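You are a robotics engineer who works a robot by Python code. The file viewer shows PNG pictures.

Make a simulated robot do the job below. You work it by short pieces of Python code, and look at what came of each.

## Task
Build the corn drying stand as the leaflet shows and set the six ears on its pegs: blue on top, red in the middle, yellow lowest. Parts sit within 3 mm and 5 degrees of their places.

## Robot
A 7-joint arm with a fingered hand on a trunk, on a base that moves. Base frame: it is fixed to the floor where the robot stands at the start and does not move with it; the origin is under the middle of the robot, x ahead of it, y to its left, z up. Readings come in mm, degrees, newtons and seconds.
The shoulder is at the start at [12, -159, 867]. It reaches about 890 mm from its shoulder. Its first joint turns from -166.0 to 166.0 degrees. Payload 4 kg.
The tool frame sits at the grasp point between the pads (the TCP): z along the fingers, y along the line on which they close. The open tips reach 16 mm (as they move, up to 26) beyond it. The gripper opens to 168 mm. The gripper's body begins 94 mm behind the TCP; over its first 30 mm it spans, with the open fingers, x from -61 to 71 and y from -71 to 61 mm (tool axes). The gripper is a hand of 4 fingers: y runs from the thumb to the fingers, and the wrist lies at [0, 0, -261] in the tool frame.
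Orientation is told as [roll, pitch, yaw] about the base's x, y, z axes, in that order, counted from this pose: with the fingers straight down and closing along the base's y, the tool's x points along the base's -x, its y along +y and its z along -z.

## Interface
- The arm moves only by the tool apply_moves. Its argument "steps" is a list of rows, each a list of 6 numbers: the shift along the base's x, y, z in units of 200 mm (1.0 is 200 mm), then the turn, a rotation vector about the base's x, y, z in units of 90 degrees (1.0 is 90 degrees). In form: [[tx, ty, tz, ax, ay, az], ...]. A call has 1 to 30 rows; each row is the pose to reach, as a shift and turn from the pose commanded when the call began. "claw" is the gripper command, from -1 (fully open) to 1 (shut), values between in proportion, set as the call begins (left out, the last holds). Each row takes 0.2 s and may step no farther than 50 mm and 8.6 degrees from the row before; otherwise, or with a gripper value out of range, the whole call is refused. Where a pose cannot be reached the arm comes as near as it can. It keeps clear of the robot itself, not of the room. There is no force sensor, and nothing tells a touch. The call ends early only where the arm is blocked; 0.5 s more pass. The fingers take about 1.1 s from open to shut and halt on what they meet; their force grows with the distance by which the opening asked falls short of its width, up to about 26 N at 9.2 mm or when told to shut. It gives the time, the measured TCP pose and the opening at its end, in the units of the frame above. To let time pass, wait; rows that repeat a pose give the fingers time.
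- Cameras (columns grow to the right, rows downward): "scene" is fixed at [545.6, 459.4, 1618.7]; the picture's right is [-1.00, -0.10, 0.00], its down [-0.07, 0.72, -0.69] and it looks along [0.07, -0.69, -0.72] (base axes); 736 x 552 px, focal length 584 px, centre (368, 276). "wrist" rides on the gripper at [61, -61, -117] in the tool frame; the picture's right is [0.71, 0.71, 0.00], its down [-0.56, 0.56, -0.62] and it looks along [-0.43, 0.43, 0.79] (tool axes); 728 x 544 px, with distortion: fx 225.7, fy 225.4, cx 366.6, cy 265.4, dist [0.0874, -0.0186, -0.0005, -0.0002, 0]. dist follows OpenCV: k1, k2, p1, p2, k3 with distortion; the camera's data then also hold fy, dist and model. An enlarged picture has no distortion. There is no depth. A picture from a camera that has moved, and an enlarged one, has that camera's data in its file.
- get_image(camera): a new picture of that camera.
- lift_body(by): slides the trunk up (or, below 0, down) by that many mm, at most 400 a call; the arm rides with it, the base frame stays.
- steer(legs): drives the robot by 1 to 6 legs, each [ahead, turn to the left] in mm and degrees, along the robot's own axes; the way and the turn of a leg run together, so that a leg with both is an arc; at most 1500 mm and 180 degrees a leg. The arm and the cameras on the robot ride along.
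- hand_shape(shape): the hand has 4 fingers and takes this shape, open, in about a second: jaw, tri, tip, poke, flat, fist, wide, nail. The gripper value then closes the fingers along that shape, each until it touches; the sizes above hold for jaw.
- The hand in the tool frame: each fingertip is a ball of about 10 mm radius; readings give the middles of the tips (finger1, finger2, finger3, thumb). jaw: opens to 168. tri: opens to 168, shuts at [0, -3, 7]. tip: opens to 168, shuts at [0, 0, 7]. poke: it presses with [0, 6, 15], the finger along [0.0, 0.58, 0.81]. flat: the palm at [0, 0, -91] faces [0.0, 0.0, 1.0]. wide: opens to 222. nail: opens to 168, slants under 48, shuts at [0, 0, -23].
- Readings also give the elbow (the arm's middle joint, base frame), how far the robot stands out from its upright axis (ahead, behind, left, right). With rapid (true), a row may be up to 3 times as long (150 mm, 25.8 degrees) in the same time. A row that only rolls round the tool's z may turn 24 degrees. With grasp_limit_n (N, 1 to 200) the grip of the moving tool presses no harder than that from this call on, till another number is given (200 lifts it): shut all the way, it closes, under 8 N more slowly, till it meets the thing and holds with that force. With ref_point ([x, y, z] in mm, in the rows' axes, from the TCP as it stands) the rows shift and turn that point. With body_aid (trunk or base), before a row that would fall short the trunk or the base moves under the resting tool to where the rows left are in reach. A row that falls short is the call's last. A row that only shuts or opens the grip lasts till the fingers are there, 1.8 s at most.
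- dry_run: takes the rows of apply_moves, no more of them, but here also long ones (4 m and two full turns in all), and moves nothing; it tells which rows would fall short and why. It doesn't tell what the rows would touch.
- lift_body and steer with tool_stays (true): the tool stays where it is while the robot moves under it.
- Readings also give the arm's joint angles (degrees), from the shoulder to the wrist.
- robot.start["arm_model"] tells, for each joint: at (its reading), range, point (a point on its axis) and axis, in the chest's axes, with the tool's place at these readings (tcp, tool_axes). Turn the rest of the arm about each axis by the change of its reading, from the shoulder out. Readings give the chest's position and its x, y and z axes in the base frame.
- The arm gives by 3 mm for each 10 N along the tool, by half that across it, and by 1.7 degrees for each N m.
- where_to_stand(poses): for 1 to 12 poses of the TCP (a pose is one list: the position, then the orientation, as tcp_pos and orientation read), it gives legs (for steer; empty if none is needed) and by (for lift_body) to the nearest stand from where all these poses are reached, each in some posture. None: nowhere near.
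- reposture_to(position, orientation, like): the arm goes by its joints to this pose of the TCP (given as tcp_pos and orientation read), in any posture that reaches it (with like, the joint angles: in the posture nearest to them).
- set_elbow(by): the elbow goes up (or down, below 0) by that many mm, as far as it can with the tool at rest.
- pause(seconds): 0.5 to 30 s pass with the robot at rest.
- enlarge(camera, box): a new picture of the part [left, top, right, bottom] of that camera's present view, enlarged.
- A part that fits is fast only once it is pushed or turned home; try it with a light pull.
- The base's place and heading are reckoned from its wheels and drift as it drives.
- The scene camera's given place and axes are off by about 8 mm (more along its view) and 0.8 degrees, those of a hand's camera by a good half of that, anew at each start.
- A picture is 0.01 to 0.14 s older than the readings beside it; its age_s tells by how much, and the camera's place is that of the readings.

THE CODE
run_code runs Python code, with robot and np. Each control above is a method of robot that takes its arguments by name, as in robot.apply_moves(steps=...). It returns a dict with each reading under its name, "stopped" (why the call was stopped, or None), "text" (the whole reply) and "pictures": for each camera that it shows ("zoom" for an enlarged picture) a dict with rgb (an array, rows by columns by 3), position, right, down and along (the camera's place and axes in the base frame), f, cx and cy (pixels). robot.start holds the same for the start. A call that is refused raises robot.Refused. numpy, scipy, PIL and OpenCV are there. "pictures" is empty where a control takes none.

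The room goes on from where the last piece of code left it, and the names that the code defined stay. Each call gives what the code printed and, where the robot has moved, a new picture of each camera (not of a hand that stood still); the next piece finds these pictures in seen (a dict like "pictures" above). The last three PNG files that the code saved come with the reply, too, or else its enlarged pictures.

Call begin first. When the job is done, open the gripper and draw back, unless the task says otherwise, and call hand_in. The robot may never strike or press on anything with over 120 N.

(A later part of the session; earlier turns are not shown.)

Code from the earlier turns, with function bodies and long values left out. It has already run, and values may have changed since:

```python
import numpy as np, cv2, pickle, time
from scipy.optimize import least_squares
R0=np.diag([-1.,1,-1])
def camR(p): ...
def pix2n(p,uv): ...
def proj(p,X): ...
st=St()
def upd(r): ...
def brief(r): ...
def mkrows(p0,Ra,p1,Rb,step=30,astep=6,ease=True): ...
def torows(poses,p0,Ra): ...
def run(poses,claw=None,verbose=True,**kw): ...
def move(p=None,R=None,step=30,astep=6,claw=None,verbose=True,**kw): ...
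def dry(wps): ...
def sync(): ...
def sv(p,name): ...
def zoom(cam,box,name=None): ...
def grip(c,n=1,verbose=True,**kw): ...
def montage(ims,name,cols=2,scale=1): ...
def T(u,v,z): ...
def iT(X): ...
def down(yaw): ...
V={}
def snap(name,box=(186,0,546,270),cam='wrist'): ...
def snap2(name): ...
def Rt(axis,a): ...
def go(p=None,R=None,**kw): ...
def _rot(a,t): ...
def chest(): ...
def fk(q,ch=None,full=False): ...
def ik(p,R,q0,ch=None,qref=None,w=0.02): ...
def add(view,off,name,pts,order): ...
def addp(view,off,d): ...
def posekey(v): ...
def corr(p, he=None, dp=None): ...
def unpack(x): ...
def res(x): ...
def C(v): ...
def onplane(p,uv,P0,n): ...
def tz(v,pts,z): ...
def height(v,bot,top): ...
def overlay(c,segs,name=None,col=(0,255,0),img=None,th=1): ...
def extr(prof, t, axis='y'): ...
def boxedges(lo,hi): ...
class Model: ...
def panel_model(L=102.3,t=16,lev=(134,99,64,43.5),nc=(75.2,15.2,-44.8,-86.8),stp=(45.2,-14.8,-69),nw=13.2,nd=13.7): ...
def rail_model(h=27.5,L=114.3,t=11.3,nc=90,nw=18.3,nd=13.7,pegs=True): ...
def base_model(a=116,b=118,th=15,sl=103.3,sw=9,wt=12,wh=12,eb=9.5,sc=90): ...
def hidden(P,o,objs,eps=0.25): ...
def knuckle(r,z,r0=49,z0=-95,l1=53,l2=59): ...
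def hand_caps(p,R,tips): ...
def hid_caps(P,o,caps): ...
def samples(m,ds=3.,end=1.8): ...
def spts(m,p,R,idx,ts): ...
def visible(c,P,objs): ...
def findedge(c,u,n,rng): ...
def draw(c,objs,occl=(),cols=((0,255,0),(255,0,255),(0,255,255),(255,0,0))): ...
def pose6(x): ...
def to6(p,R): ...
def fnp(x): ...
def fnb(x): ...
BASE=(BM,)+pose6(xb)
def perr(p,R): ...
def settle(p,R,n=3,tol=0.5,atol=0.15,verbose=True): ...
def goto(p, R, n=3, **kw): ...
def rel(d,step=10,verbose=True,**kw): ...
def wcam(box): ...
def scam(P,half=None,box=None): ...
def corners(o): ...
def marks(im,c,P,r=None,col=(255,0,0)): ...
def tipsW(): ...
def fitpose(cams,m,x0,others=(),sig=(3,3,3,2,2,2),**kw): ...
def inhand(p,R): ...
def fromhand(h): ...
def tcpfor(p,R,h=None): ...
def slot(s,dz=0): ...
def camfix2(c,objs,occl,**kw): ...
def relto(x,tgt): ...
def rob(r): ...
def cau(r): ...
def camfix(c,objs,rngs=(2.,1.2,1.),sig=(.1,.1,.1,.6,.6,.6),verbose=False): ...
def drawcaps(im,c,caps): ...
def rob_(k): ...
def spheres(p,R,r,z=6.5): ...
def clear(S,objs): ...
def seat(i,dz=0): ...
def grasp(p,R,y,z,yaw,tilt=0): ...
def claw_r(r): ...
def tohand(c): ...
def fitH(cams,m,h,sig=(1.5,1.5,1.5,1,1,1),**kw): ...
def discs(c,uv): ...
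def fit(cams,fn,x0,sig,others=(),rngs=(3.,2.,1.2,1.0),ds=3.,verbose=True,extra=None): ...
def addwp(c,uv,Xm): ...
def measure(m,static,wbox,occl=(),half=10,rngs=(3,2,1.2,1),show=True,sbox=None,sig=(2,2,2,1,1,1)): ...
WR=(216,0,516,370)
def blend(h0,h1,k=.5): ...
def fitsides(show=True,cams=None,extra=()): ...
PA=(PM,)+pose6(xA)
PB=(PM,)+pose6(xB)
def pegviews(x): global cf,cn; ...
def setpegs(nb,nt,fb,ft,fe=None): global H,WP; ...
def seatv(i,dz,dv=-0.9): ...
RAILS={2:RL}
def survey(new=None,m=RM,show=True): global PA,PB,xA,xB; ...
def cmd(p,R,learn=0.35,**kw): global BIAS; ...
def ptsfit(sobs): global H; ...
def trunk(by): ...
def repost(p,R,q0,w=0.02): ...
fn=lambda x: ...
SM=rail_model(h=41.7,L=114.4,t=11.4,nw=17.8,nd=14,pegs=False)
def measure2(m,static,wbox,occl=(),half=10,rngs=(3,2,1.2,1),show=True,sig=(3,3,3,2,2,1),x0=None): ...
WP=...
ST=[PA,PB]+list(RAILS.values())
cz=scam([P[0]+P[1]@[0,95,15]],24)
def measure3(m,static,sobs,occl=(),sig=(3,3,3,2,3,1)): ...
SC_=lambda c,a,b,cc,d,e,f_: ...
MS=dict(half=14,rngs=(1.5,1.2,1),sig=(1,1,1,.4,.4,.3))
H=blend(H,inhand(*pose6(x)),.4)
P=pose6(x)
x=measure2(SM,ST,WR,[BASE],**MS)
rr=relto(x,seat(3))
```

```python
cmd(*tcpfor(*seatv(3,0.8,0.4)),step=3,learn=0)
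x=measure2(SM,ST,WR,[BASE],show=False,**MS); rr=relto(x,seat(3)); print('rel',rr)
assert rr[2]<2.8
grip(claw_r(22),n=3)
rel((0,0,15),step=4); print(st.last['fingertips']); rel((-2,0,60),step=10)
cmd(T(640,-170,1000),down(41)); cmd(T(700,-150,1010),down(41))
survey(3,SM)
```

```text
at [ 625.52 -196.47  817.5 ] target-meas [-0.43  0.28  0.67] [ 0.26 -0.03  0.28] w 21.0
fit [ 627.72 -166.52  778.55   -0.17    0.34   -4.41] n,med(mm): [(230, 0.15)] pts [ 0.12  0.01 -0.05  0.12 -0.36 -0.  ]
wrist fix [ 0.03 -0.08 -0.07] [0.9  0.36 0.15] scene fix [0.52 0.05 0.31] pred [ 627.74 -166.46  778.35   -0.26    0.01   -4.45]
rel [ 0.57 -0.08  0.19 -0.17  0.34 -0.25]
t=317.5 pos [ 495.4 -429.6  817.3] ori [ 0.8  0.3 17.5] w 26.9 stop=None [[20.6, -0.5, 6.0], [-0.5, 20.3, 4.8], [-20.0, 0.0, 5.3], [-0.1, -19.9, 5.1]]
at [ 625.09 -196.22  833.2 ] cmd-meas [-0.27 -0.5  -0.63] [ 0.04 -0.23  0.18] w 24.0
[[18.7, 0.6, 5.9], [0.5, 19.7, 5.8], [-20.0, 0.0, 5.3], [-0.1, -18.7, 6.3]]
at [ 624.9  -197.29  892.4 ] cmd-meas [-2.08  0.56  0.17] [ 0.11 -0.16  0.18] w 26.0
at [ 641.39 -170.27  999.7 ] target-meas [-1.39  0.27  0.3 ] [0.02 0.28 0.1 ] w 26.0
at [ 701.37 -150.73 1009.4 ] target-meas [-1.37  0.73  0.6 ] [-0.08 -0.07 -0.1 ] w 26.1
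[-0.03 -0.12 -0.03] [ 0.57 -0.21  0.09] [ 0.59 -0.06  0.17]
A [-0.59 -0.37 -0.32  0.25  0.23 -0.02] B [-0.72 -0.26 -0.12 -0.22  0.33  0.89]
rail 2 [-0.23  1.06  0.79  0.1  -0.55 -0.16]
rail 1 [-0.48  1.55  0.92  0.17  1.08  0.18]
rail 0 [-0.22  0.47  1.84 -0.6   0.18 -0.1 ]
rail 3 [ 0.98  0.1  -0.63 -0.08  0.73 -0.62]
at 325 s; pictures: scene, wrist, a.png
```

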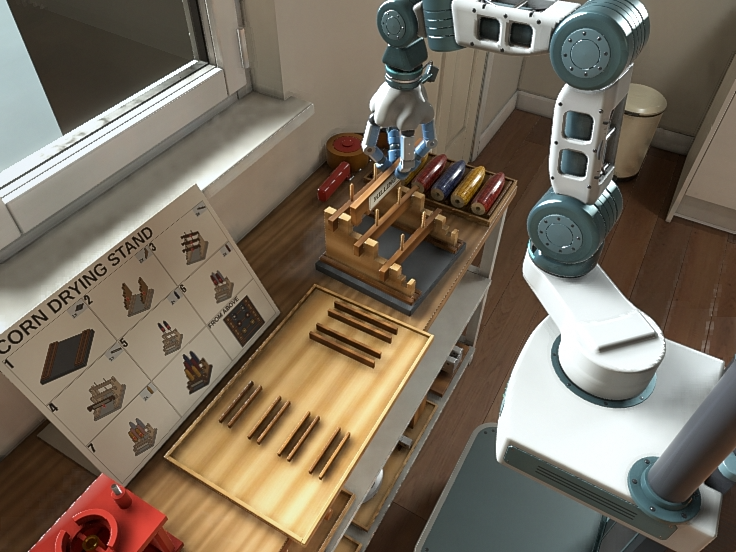

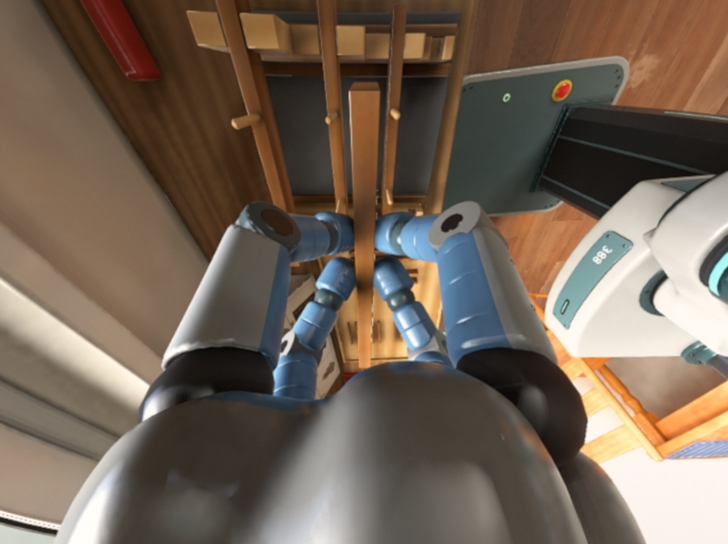

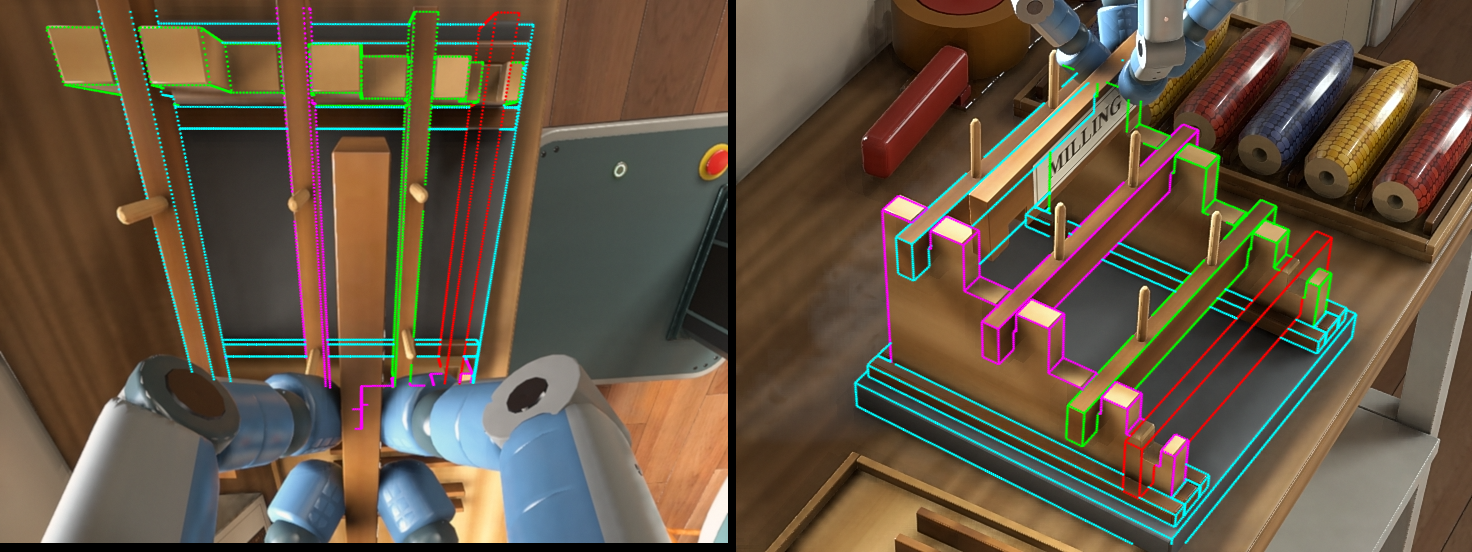

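```python
grip(1.0,n=2,grasp_limit_n=24)
del RAILS[3]
cmd(T(630,-190,1000),down(41),step=15)
cn=wcam((316,55,416,130)); cf=wcam((326,296,406,366))
P=fromhand(H); cz=scam(corners((SM,)+P),14)
montage([cn,cf,draw(cz,[(SM,)+P])],'b.png')
```

```text
t=325.5 pos [ 582.9 -417.9 1009.3] ori [ 0.   0.  17.6] w 25.5 stop=None [[17.3, -0.6, 4.6], [-0.3, 17.6, 4.2], [-17.6, 0.1, 4.2], [0.0, -16.5, 4.2]]
at [ 627.98 -189.84  999.3 ] target-meas [ 2.02 -0.16  0.7 ] [-0.07  0.08 -0.2 ] w 25.5
at 328 s; pictures: scene, wrist, b.png
```

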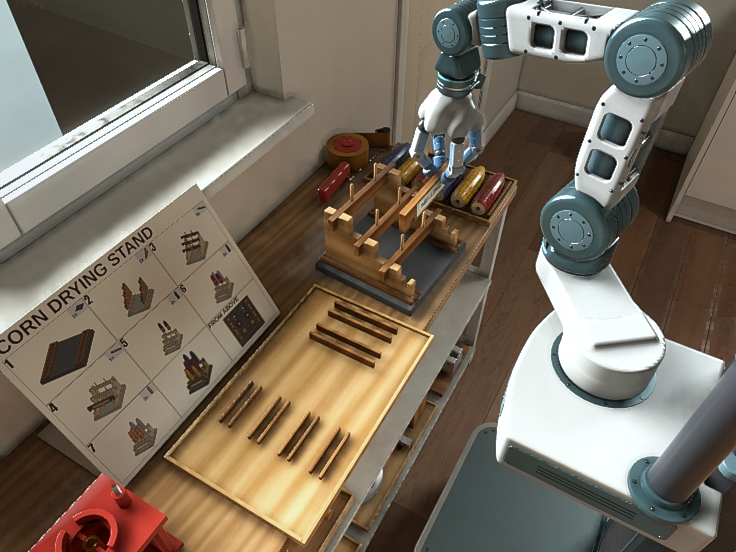

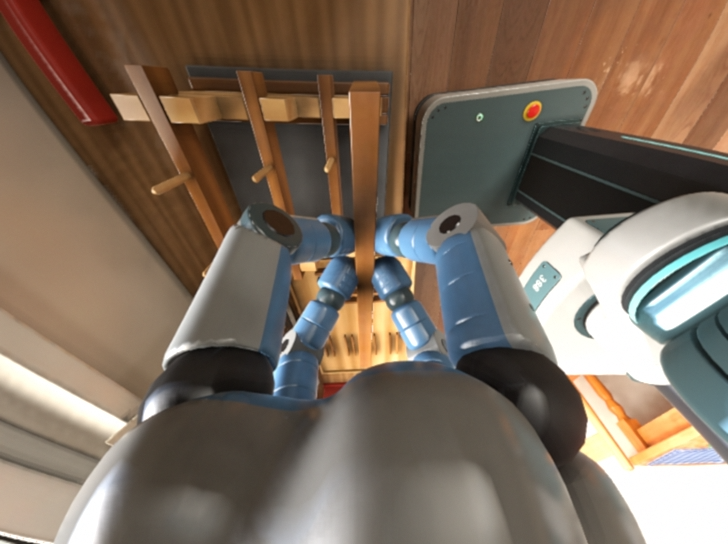

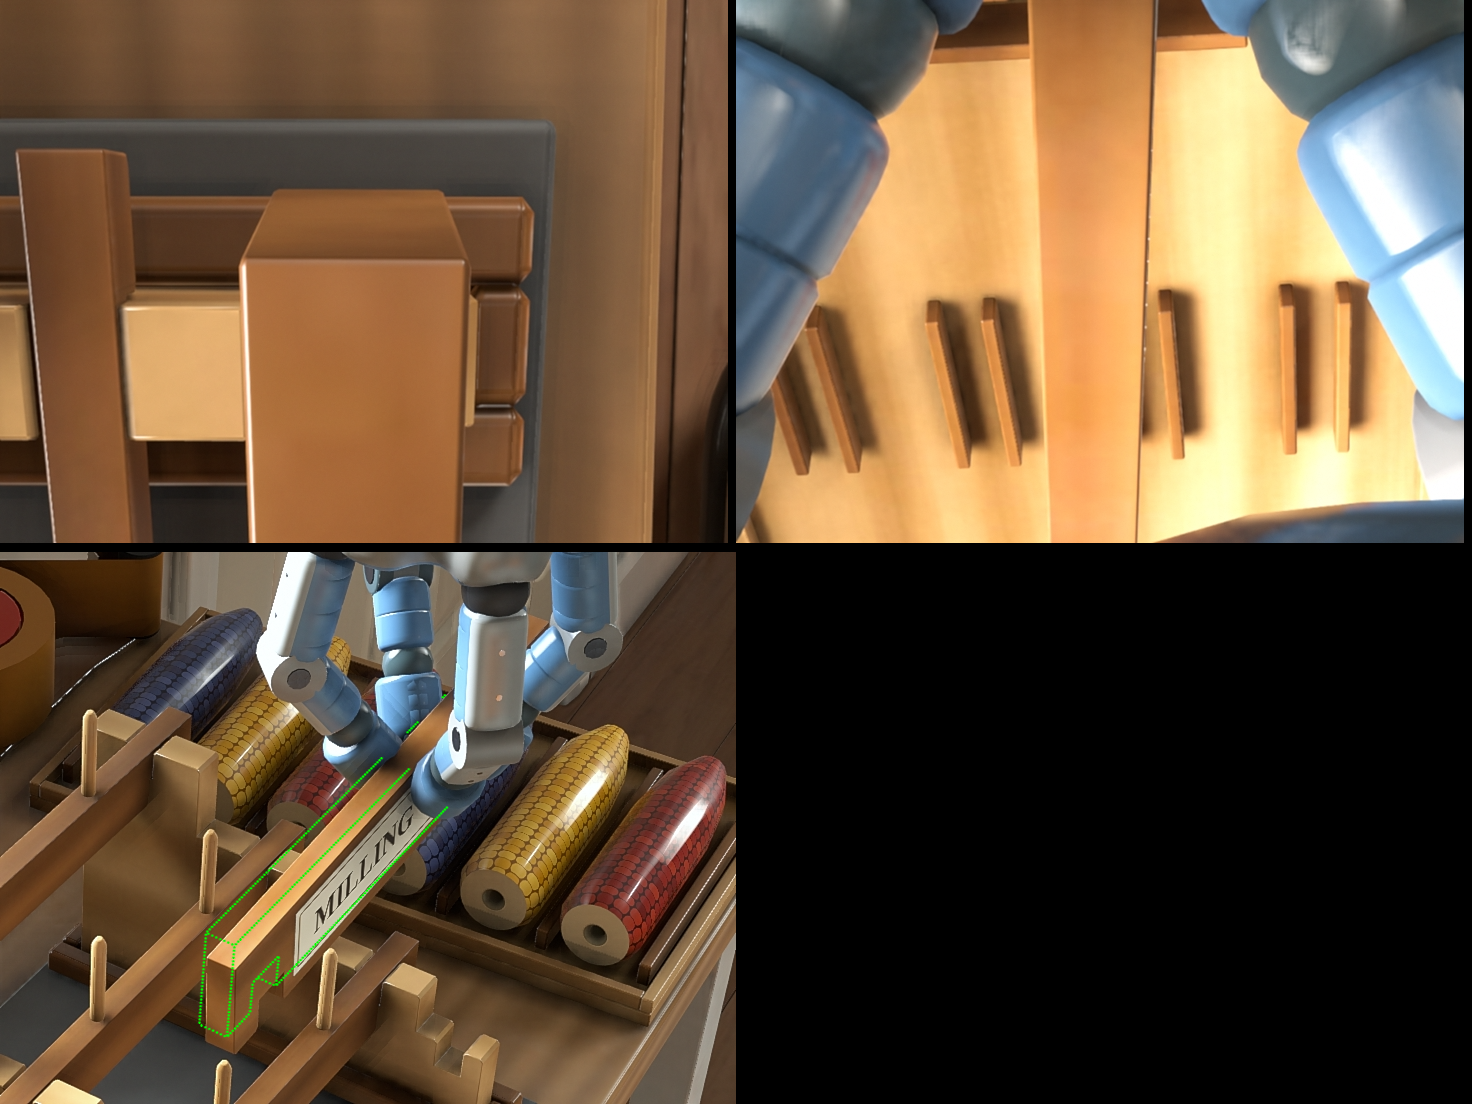

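```python
WP=[(pix2n(cn,[(356,259)])[0],np.array([0,-114.4,41.7]),np.array([1,1.])),(pix2n(cn,[(358,190)])[0],np.array([0,-113.6,0]),np.array([.5,.8])),(pix2n(cf,[(359,405)])[0],np.array([0,60,41.7]),np.array([.5,0]))]
ST=[PA,PB]+list(RAILS.values())
so=SC_(cz,(208,406),(235,416),(233,501),(206,490),None,None)[:4]
x=measure3(SM,ST,so,[BASE],sig=(3,3,3,6,3,1)); print(x, to6(*fromhand(H))); H=inhand(*pose6(x))
print([clear(spheres(*tcpfor(*seat(3,d)),r),[RAILS[2],PA]) for d,r in ((42,17),(10,17),(1,17),(1,23),(1,26))])
cmd(*tcpfor(*seat(3,90)),step=15); cmd(*tcpfor(*seat(3,42)),step=8)
P=fromhand(H); cz=scam([P[0]+P[1]@[0,95,15]],24); cn=wcam((316,55,416,130))
montage([cz,cn],'a.png'); print(proj(cz,[P[0]+P[1]@q for q in ([5.7,114.4,41.7],[-5.7,114.4,41.7],[-5.7,114.4,0],[5.7,114.4,0])]))
```

```text
res [ 0.12  0.09 -0.12  0.11 -0.65 -0.   -0.13 -0.49  0.28  0.37  0.12  0.33  0.02 -0.19] wrist fix [ 0.02 -0.12 -0.02] [ 0.62 -0.33  0.67]
[ 629.96 -163.95  958.46   -4.97   -0.65   -4.4 ] [ 630.62 -160.    960.05   -0.47   -0.77   -4.24]
[[4.7, 33.1], [2.8, 19.5], [0.3, 14.9], [-2.7, 11.8], [-4.7, 10.0]]
at [ 625.42 -197.49  909.4 ] target-meas [-0.    1.11 -2.58] [0.03 0.03 0.03] w 25.4
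at [ 624.69 -196.07  858.3 ] target-meas [ 0.73 -0.32  0.52] [0.1  0.1  0.03] w 25.2
[[289.87 226.5 ]
 [350.18 254.81]
 [335.85 433.08]
 [277.21 404.84]]
at 332 s; pictures: scene, wrist, a.png
```

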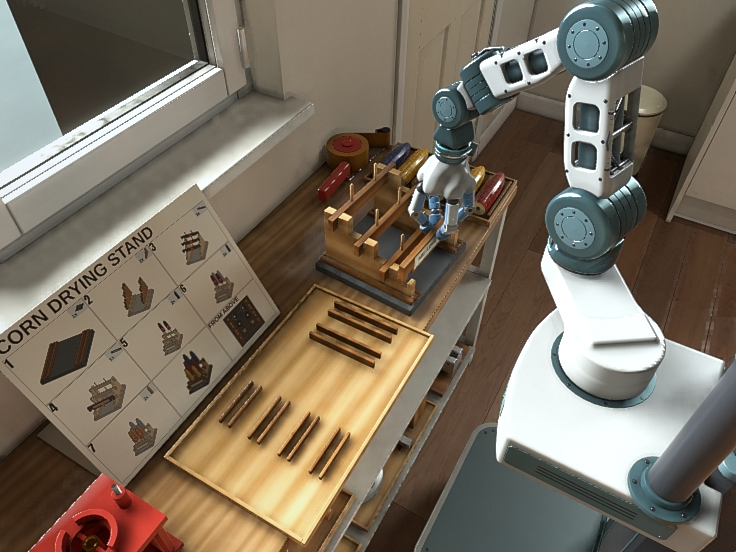

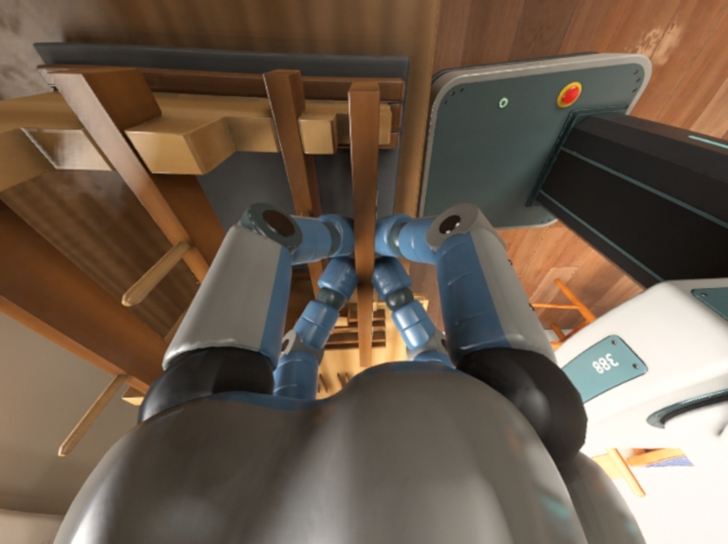

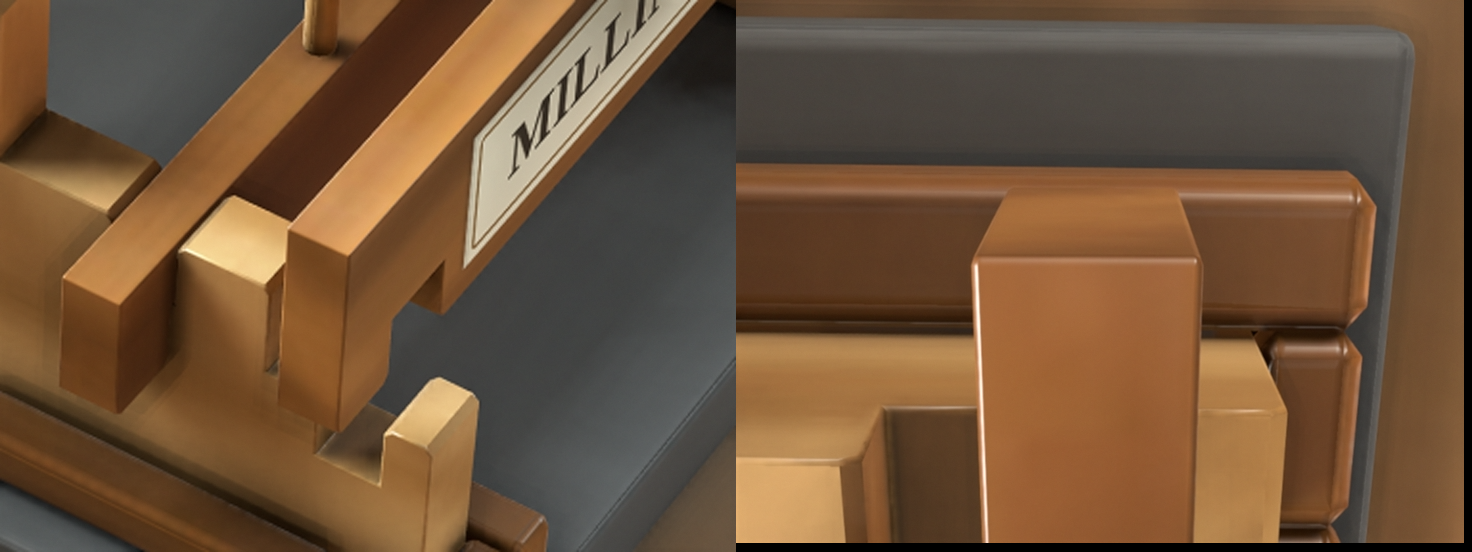

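```python
WP[0]=(pix2n(cn,[(351,257)])[0],)+WP[0][1:]; WP[1]=(pix2n(cn,[(358,186)])[0],)+WP[1][1:]
x=measure3(SM,ST,SC_(cz,(288,229),(349,256),(338,433),(278,405),(444,260),None),[BASE]); print('rel',relto(x,seat(3))); H=inhand(*pose6(x))
cmd(*tcpfor(*seat(3,32)),step=4,astep=1)
x=measure2(SM,ST,WR,[BASE],**MS); rr=relto(x,seat(3)); print('rel',rr); H=blend(H,inhand(*pose6(x)),.5)
assert np.abs(rr[:2]).max()<2.5
cmd(*tcpfor(*seat(3,18)),step=4,learn=0.2)
x=measure2(SM,ST,WR,[BASE],**MS); rr=relto(x,seat(3)); print('rel',rr); H=blend(H,inhand(*pose6(x)),.4)
assert np.abs(rr[:2]).max()<2
cmd(*tcpfor(*seat(3,10)),step=3,learn=0.1)
x=measure2(SM,ST,WR,[BASE],**MS); rr=relto(x,seat(3)); print('rel',rr)
P=pose6(x); sv(scam([P[0]+P[1]@[0,90,10]],22),'c.png')
```

```text
res [ 0.18 -0.04 -0.12  0.13 -0.61 -0.    0.19 -0.1   0.11  0.04 -0.19  0.3   0.01  0.33  0.09 -0.53] wrist fix [-0.07 -0.1  -0.02] [ 0.92 -0.94  0.41]
rel [-0.23  0.54 41.92 -0.2   0.22  0.17]
at [ 625.12 -196.54  848.5 ] target-meas [-0.47 -0.2  -0.23] [ 0.06  0.05 -0.06] w 25.2
fit [ 626.72 -166.03  810.69   -0.     -0.25   -3.64] n,med(mm): [(248, 0.28)] pts [ 0.21 -0.06 -0.11  0.02 -0.41 -0.  ]
wrist fix [-0.02 -0.1  -0.07] [ 1.17 -0.09 -0.11] scene fix [0.42 0.1  0.43] pred [ 627.46 -166.87  810.58   -0.06   -0.06   -3.93]
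rel [-0.34  0.98 32.3  -0.   -0.25  0.35]
at [ 625.66 -197.28  832.7 ] target-meas [-0.66  0.15  1.53] [-0.04  0.09 -0.12] w 25.3
fit [ 627.62 -167.1   794.53    0.41    0.38   -3.99] n,med(mm): [(250, 0.22)] pts [ 0.24 -0.1   0.04  0.21 -0.6  -0.  ]
wrist fix [-0.02 -0.08 -0.08] [ 0.95 -0.38  0.02] scene fix [ 0.46 -0.04  0.5 ] pred [ 627.64 -167.15  794.87    0.04   -0.08   -3.88]
rel [ 0.63 -0.03 16.15  0.41  0.38 -0.  ]
at [ 624.8  -198.31  827.1 ] target-meas [ 0.13  1.26 -0.65] [-0.19 -0.09 -0.07] w 25.3
fit [ 626.9  -167.68  788.85    0.6     0.34   -4.07] n,med(mm): [(242, 0.19)] pts [ 0.28 -0.15  0.06  0.26 -0.72 -0.  ]
wrist fix [-0.03 -0.09 -0.06] [ 1.15 -0.56  0.14] scene fix [ 0.44 -0.04  0.54] pred [ 626.77 -168.16  789.13    0.19    0.1    -3.92]
rel [-0.05 -0.65 10.47  0.6   0.34 -0.08]
at 336 s; pictures: scene, wrist, a.png, c.png
```

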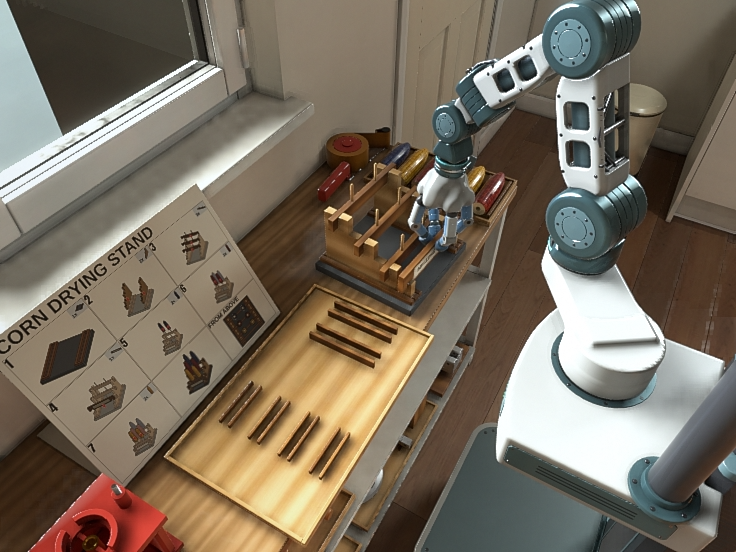

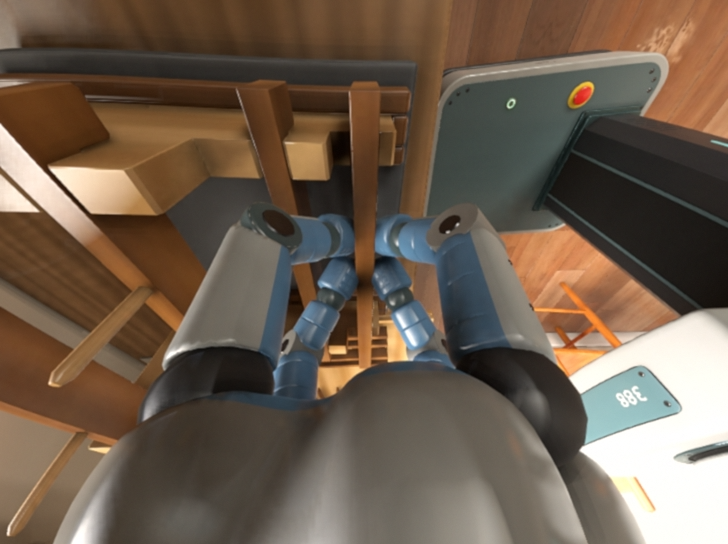

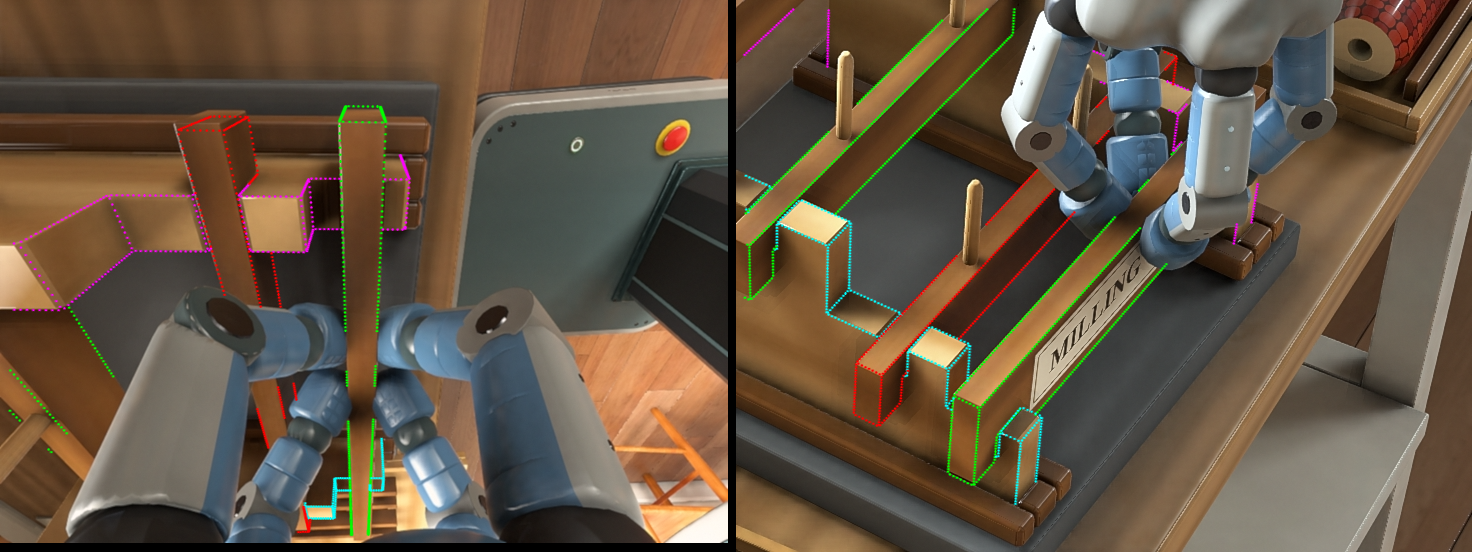

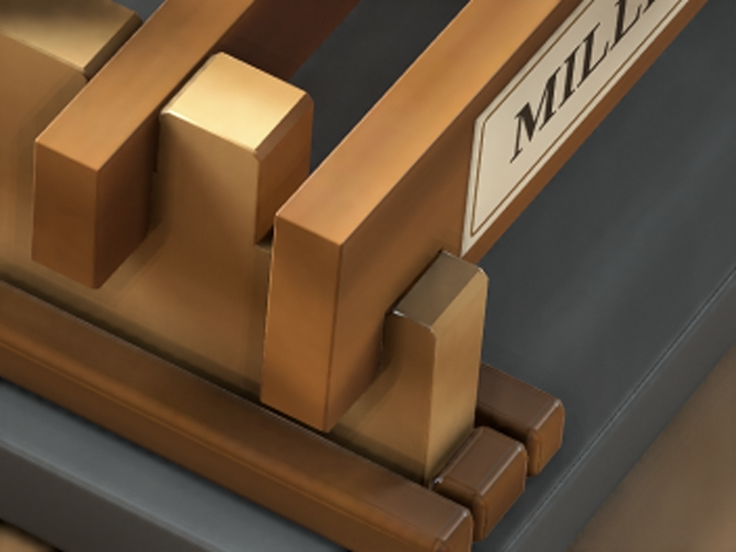

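```python
cmd(*tcpfor(*seatv(3,2,0.3)),step=3,learn=0)
x=measure2(SM,ST,WR,[BASE],show=False,**MS); rr=relto(x,seat(3)); print('rel',rr)
assert rr[2]<4
grip(0.615,n=3)
rel((-1,0,12),step=3); print(st.last['fingertips'])
sv(scam([P[0]+P[1]@[0,90,10]],22),'c.png')
cs=scam(corners((SM,)+seat(3)),14); cw=wcam(WR)
montage([draw(c,[(SM,)+seat(3),RAILS[2]],[PA,PB]) for c in (cw,cs)],'a.png')
```

```text
at [ 624.92 -197.6   819.5 ] target-meas [ 0.02  0.85 -1.05] [-0.19 -0.09 -0.07] w 24.9
fit [ 627.33 -167.98  780.9     0.54    0.44   -4.12] n,med(mm): [(232, 0.21)] pts [ 0.24 -0.09  0.07  0.31 -0.68 -0.  ]
wrist fix [-0.01 -0.07 -0.05] [0.88 0.32 0.01] scene fix [ 0.45 -0.08  0.54] pred [ 626.9  -167.45  781.53    0.19    0.1    -3.92]
rel [ 0.4  -0.92  2.52  0.54  0.44 -0.13]
t=339.1 pos [ 494.2 -430.3  819.2] ori [ 3.8 -3.5 17.9] w 32.5 stop=None [[20.8, 0.1, 3.7], [-0.4, 20.8, 4.0], [-21.0, 0.3, 3.8], [0.1, -20.8, 4.9]]
at [ 624.67 -195.75  828.9 ] cmd-meas [-1.29 -0.88  0.94] [-0.19 -0.09 -0.17] w 32.4
[[21.2, 0.8, 5.4], [-0.4, 20.8, 4.0], [-21.0, 0.3, 3.8], [0.1, -20.8, 4.9]]
at 341 s; pictures: scene, wrist, c.png, a.png
```

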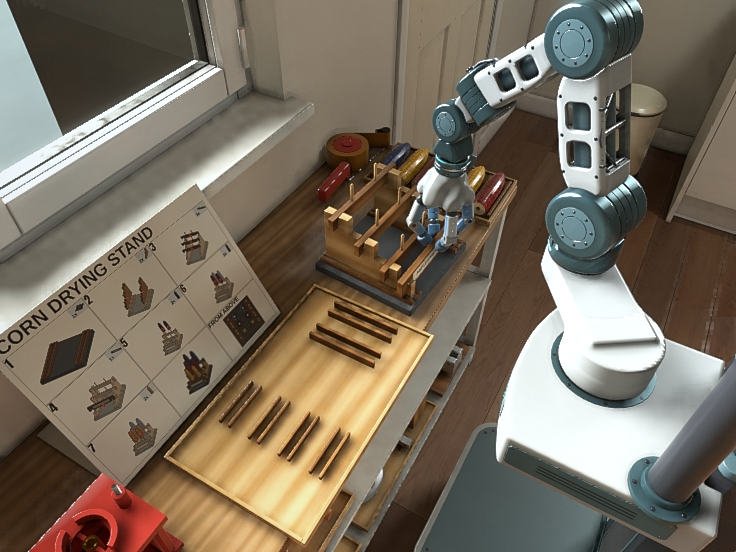

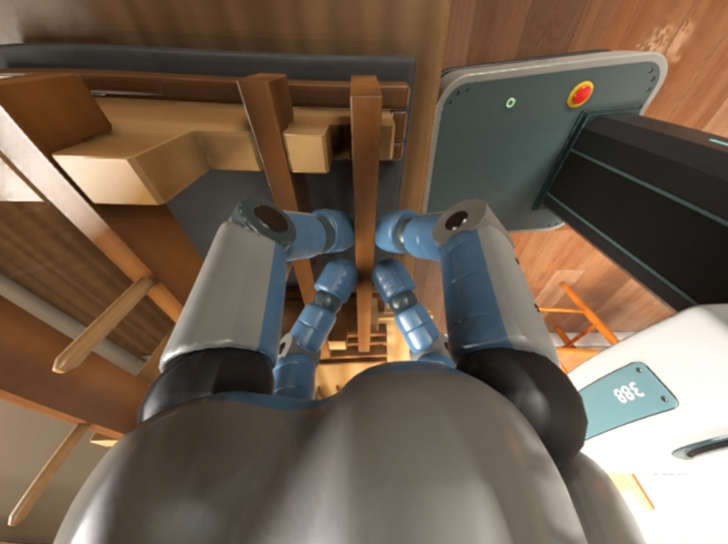

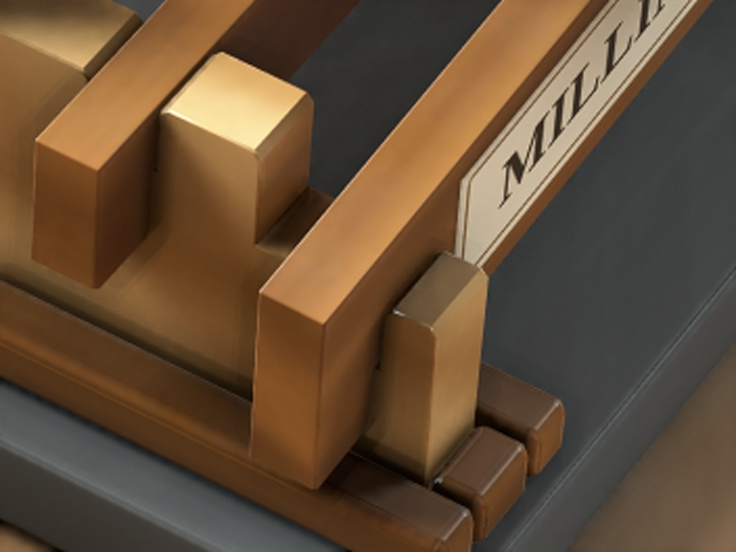

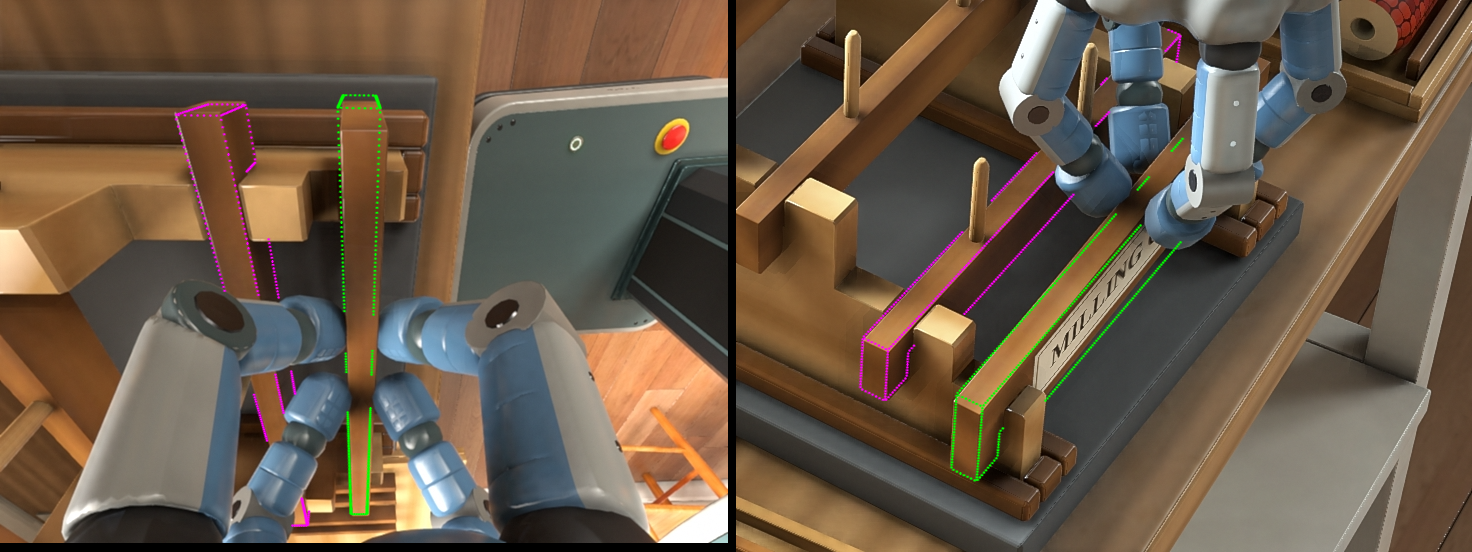

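```python
rel((0,0,-7),step=3)
grip(0.565,n=3)
cs=scam(corners((SM,)+seat(3)),14); cw=wcam(WR)
montage([draw(c,[(SM,)+seat(3),RAILS[2]],[PA,PB]) for c in (cw,cs)],'a.png')
```

```text
at [ 624.43 -196.72  822.7 ] cmd-meas [-1.06  0.09  0.14] [-0.19 -0.09 -0.07] w 32.7
t=342.8 pos [ 493.9 -429.1  822.4] ori [ 3.8 -3.5 17.9] w 36.8 stop=None [[23.3, 0.2, 4.7], [-0.2, 22.3, 5.3], [-22.3, -0.2, 3.5], [0.3, -23.1, 4.4]]
at 343 s; pictures: scene, wrist, a.png
```

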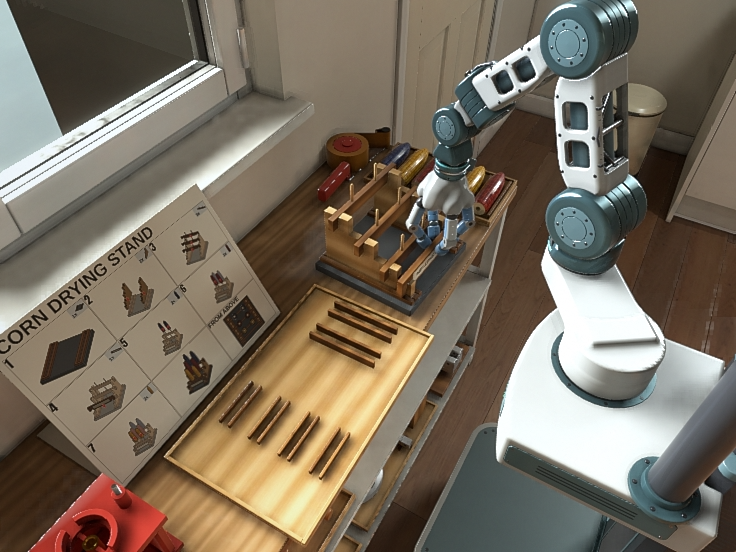

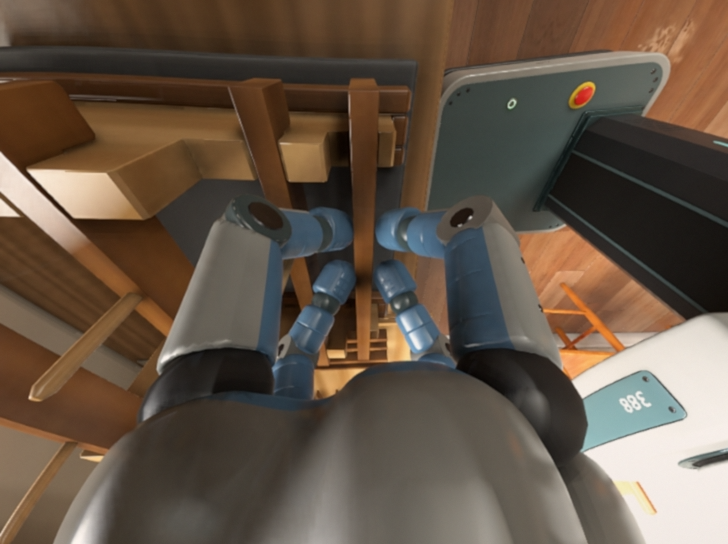

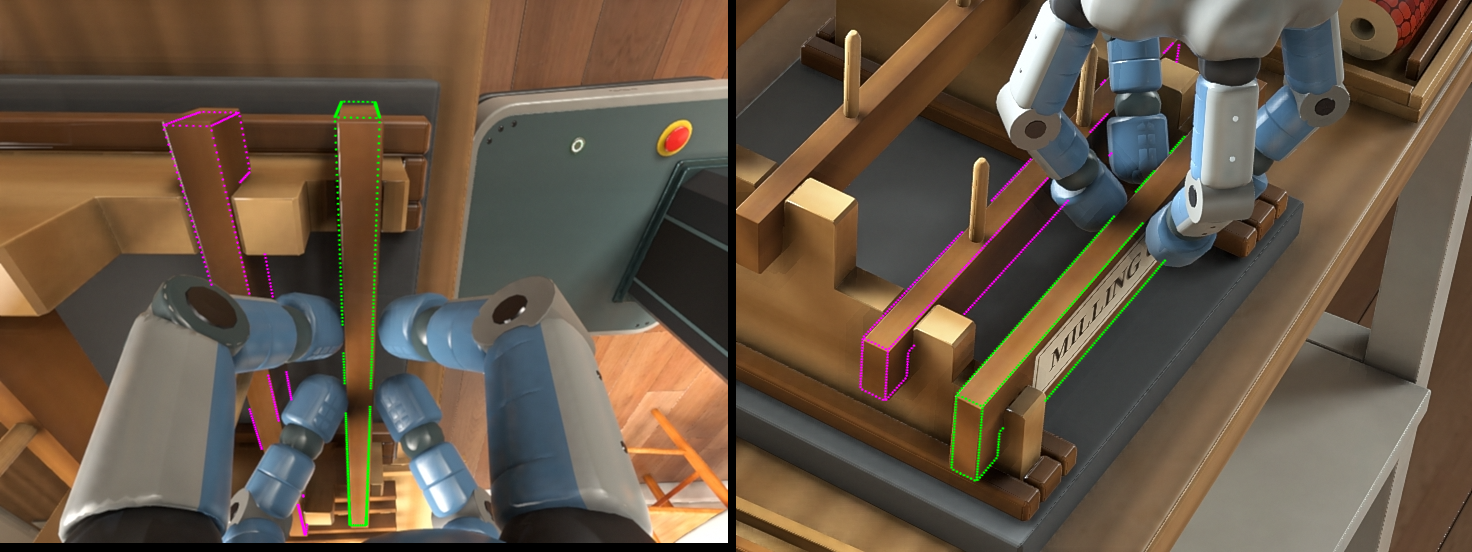

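```python
rel((0.5,0,14),step=3); print(st.last['fingertips'])
cs=scam(corners((SM,)+seat(3)),14); cw=wcam(WR)
montage([draw(c,[(SM,)+seat(3),RAILS[2]],[PA,PB]) for c in (cw,cs)],'a.png')
```

```text
at [ 625.81 -196.89  836.8 ] cmd-meas [-1.94  0.26  0.04] [-0.19 -0.09 -0.17] w 36.3
[[26.0, 0.7, 6.9], [0.4, 27.1, 6.1], [-27.0, 0.3, 6.2], [0.4, -27.1, 6.3]]
at 345 s; pictures: scene, wrist, a.png
```

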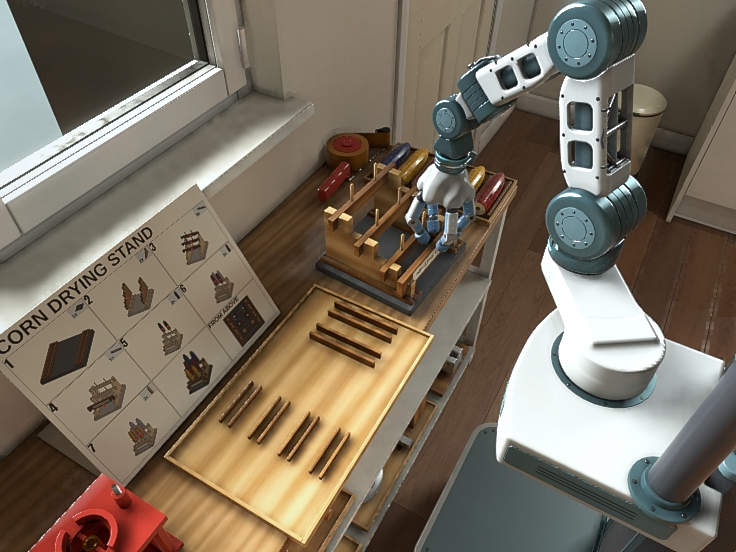

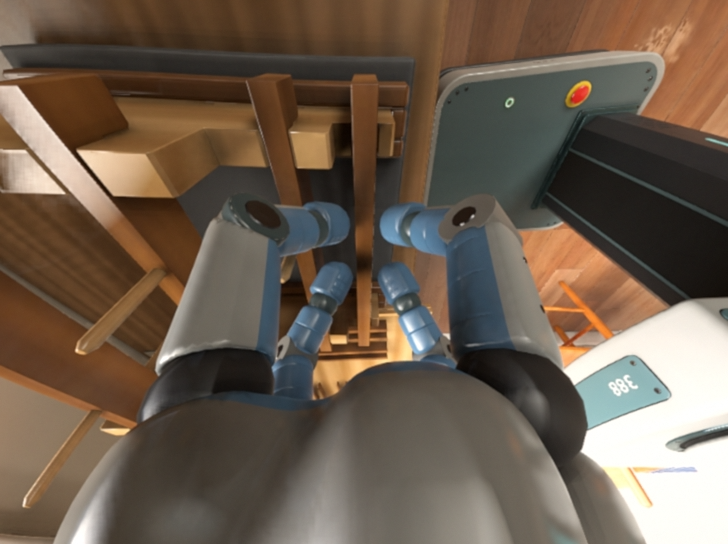

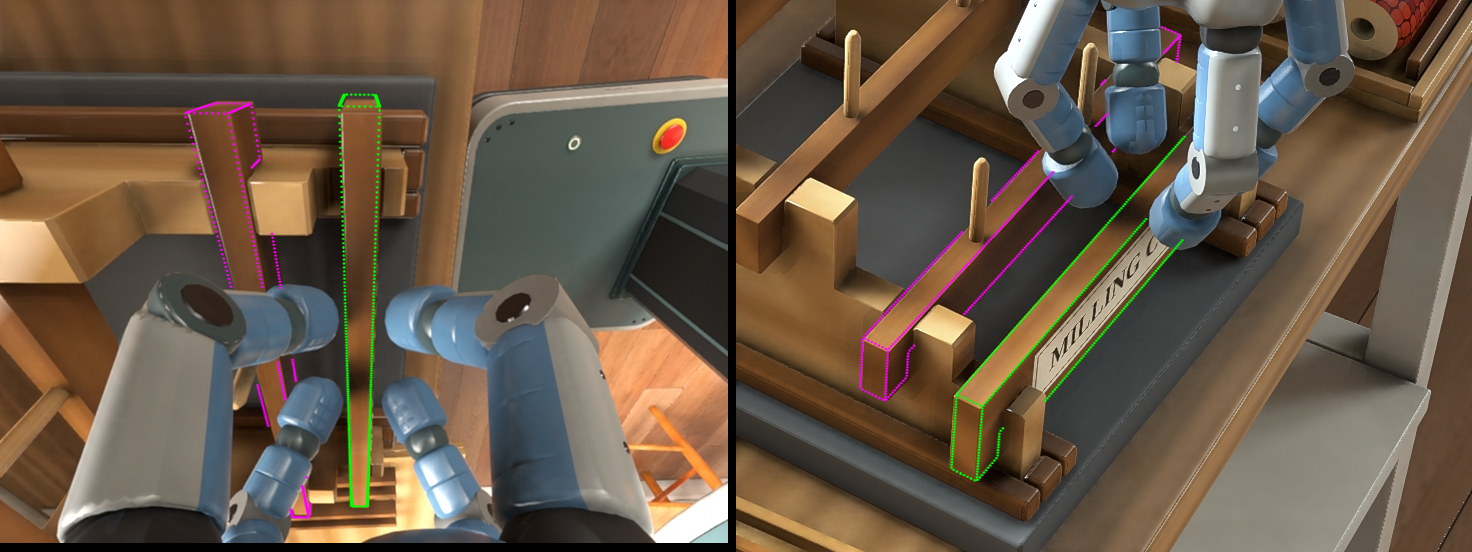

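```python
rel((-3,0,20),step=7); rel((-10,0,60),step=15)
cmd(T(640,-170,1000),down(41),claw=-1); cmd(T(700,-140,1020),down(41))
survey(3,SM)
snap('p1',(226,40,506,250))
cmd(T(740,-330,1020),down(45)); cmd(T(740,-400,930),down(45)); print(st.last['joint angles'])
snap('e1',(150,0,582,250)); snap('e1a',(240,20,490,200))
sv(V['e1'],'b.png'); sv(V['e1a'],'c.png')
```

```text
at [ 621.72 -198.01  856.4 ] cmd-meas [-0.84  1.38  0.44] [-0.19 -0.09 -0.17] w 36.8
at [ 610.96 -195.82  918.1 ] cmd-meas [-0.08 -0.81 -1.26] [-0.26 -0.01 -0.07] w 36.8
at [ 637.32 -170.18 1000.  ] target-meas [2.68 0.18 0.  ] [ 0.08  0.07 -0.1 ] w 168.0
at [ 702.06 -139.52 1019.5 ] target-meas [-2.06 -0.48  0.5 ] [ 0.07 -0.08 -0.1 ] w 168.0
[ 0.06 -0.12 -0.03] [ 0.62  0.39 -0.29] [0.6  0.04 0.21]
A [-0.65  0.12 -0.11  0.06  0.19 -0.18] B [-0.1   0.57 -0.32  0.32  0.33  0.12]
rail 2 [ 0.13  0.68  0.09  0.2  -0.82 -0.01]
rail 1 [-0.21  1.22  0.37  0.15  1.01  0.27]
rail 0 [ 0.02  0.43  0.86 -0.25  0.09  0.04]
rail 3 [0.2  1.12 0.71 0.22 0.37 0.04]
at [ 740.61 -330.49 1019.9 ] target-meas [-0.61  0.49  0.1 ] [ 0.14 -0.14  0.1 ] w 168.0
at [ 740.38 -398.42  930.1 ] target-meas [-0.38 -1.58 -0.1 ] [ 0.14 -0.14  0.2 ] w 168.0
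[54.2, -19.8, 36.2, 71.5, 0.7, 72.5, -169.7]
at 354 s; pictures: scene, wrist, a.png, b.png, c.png
```

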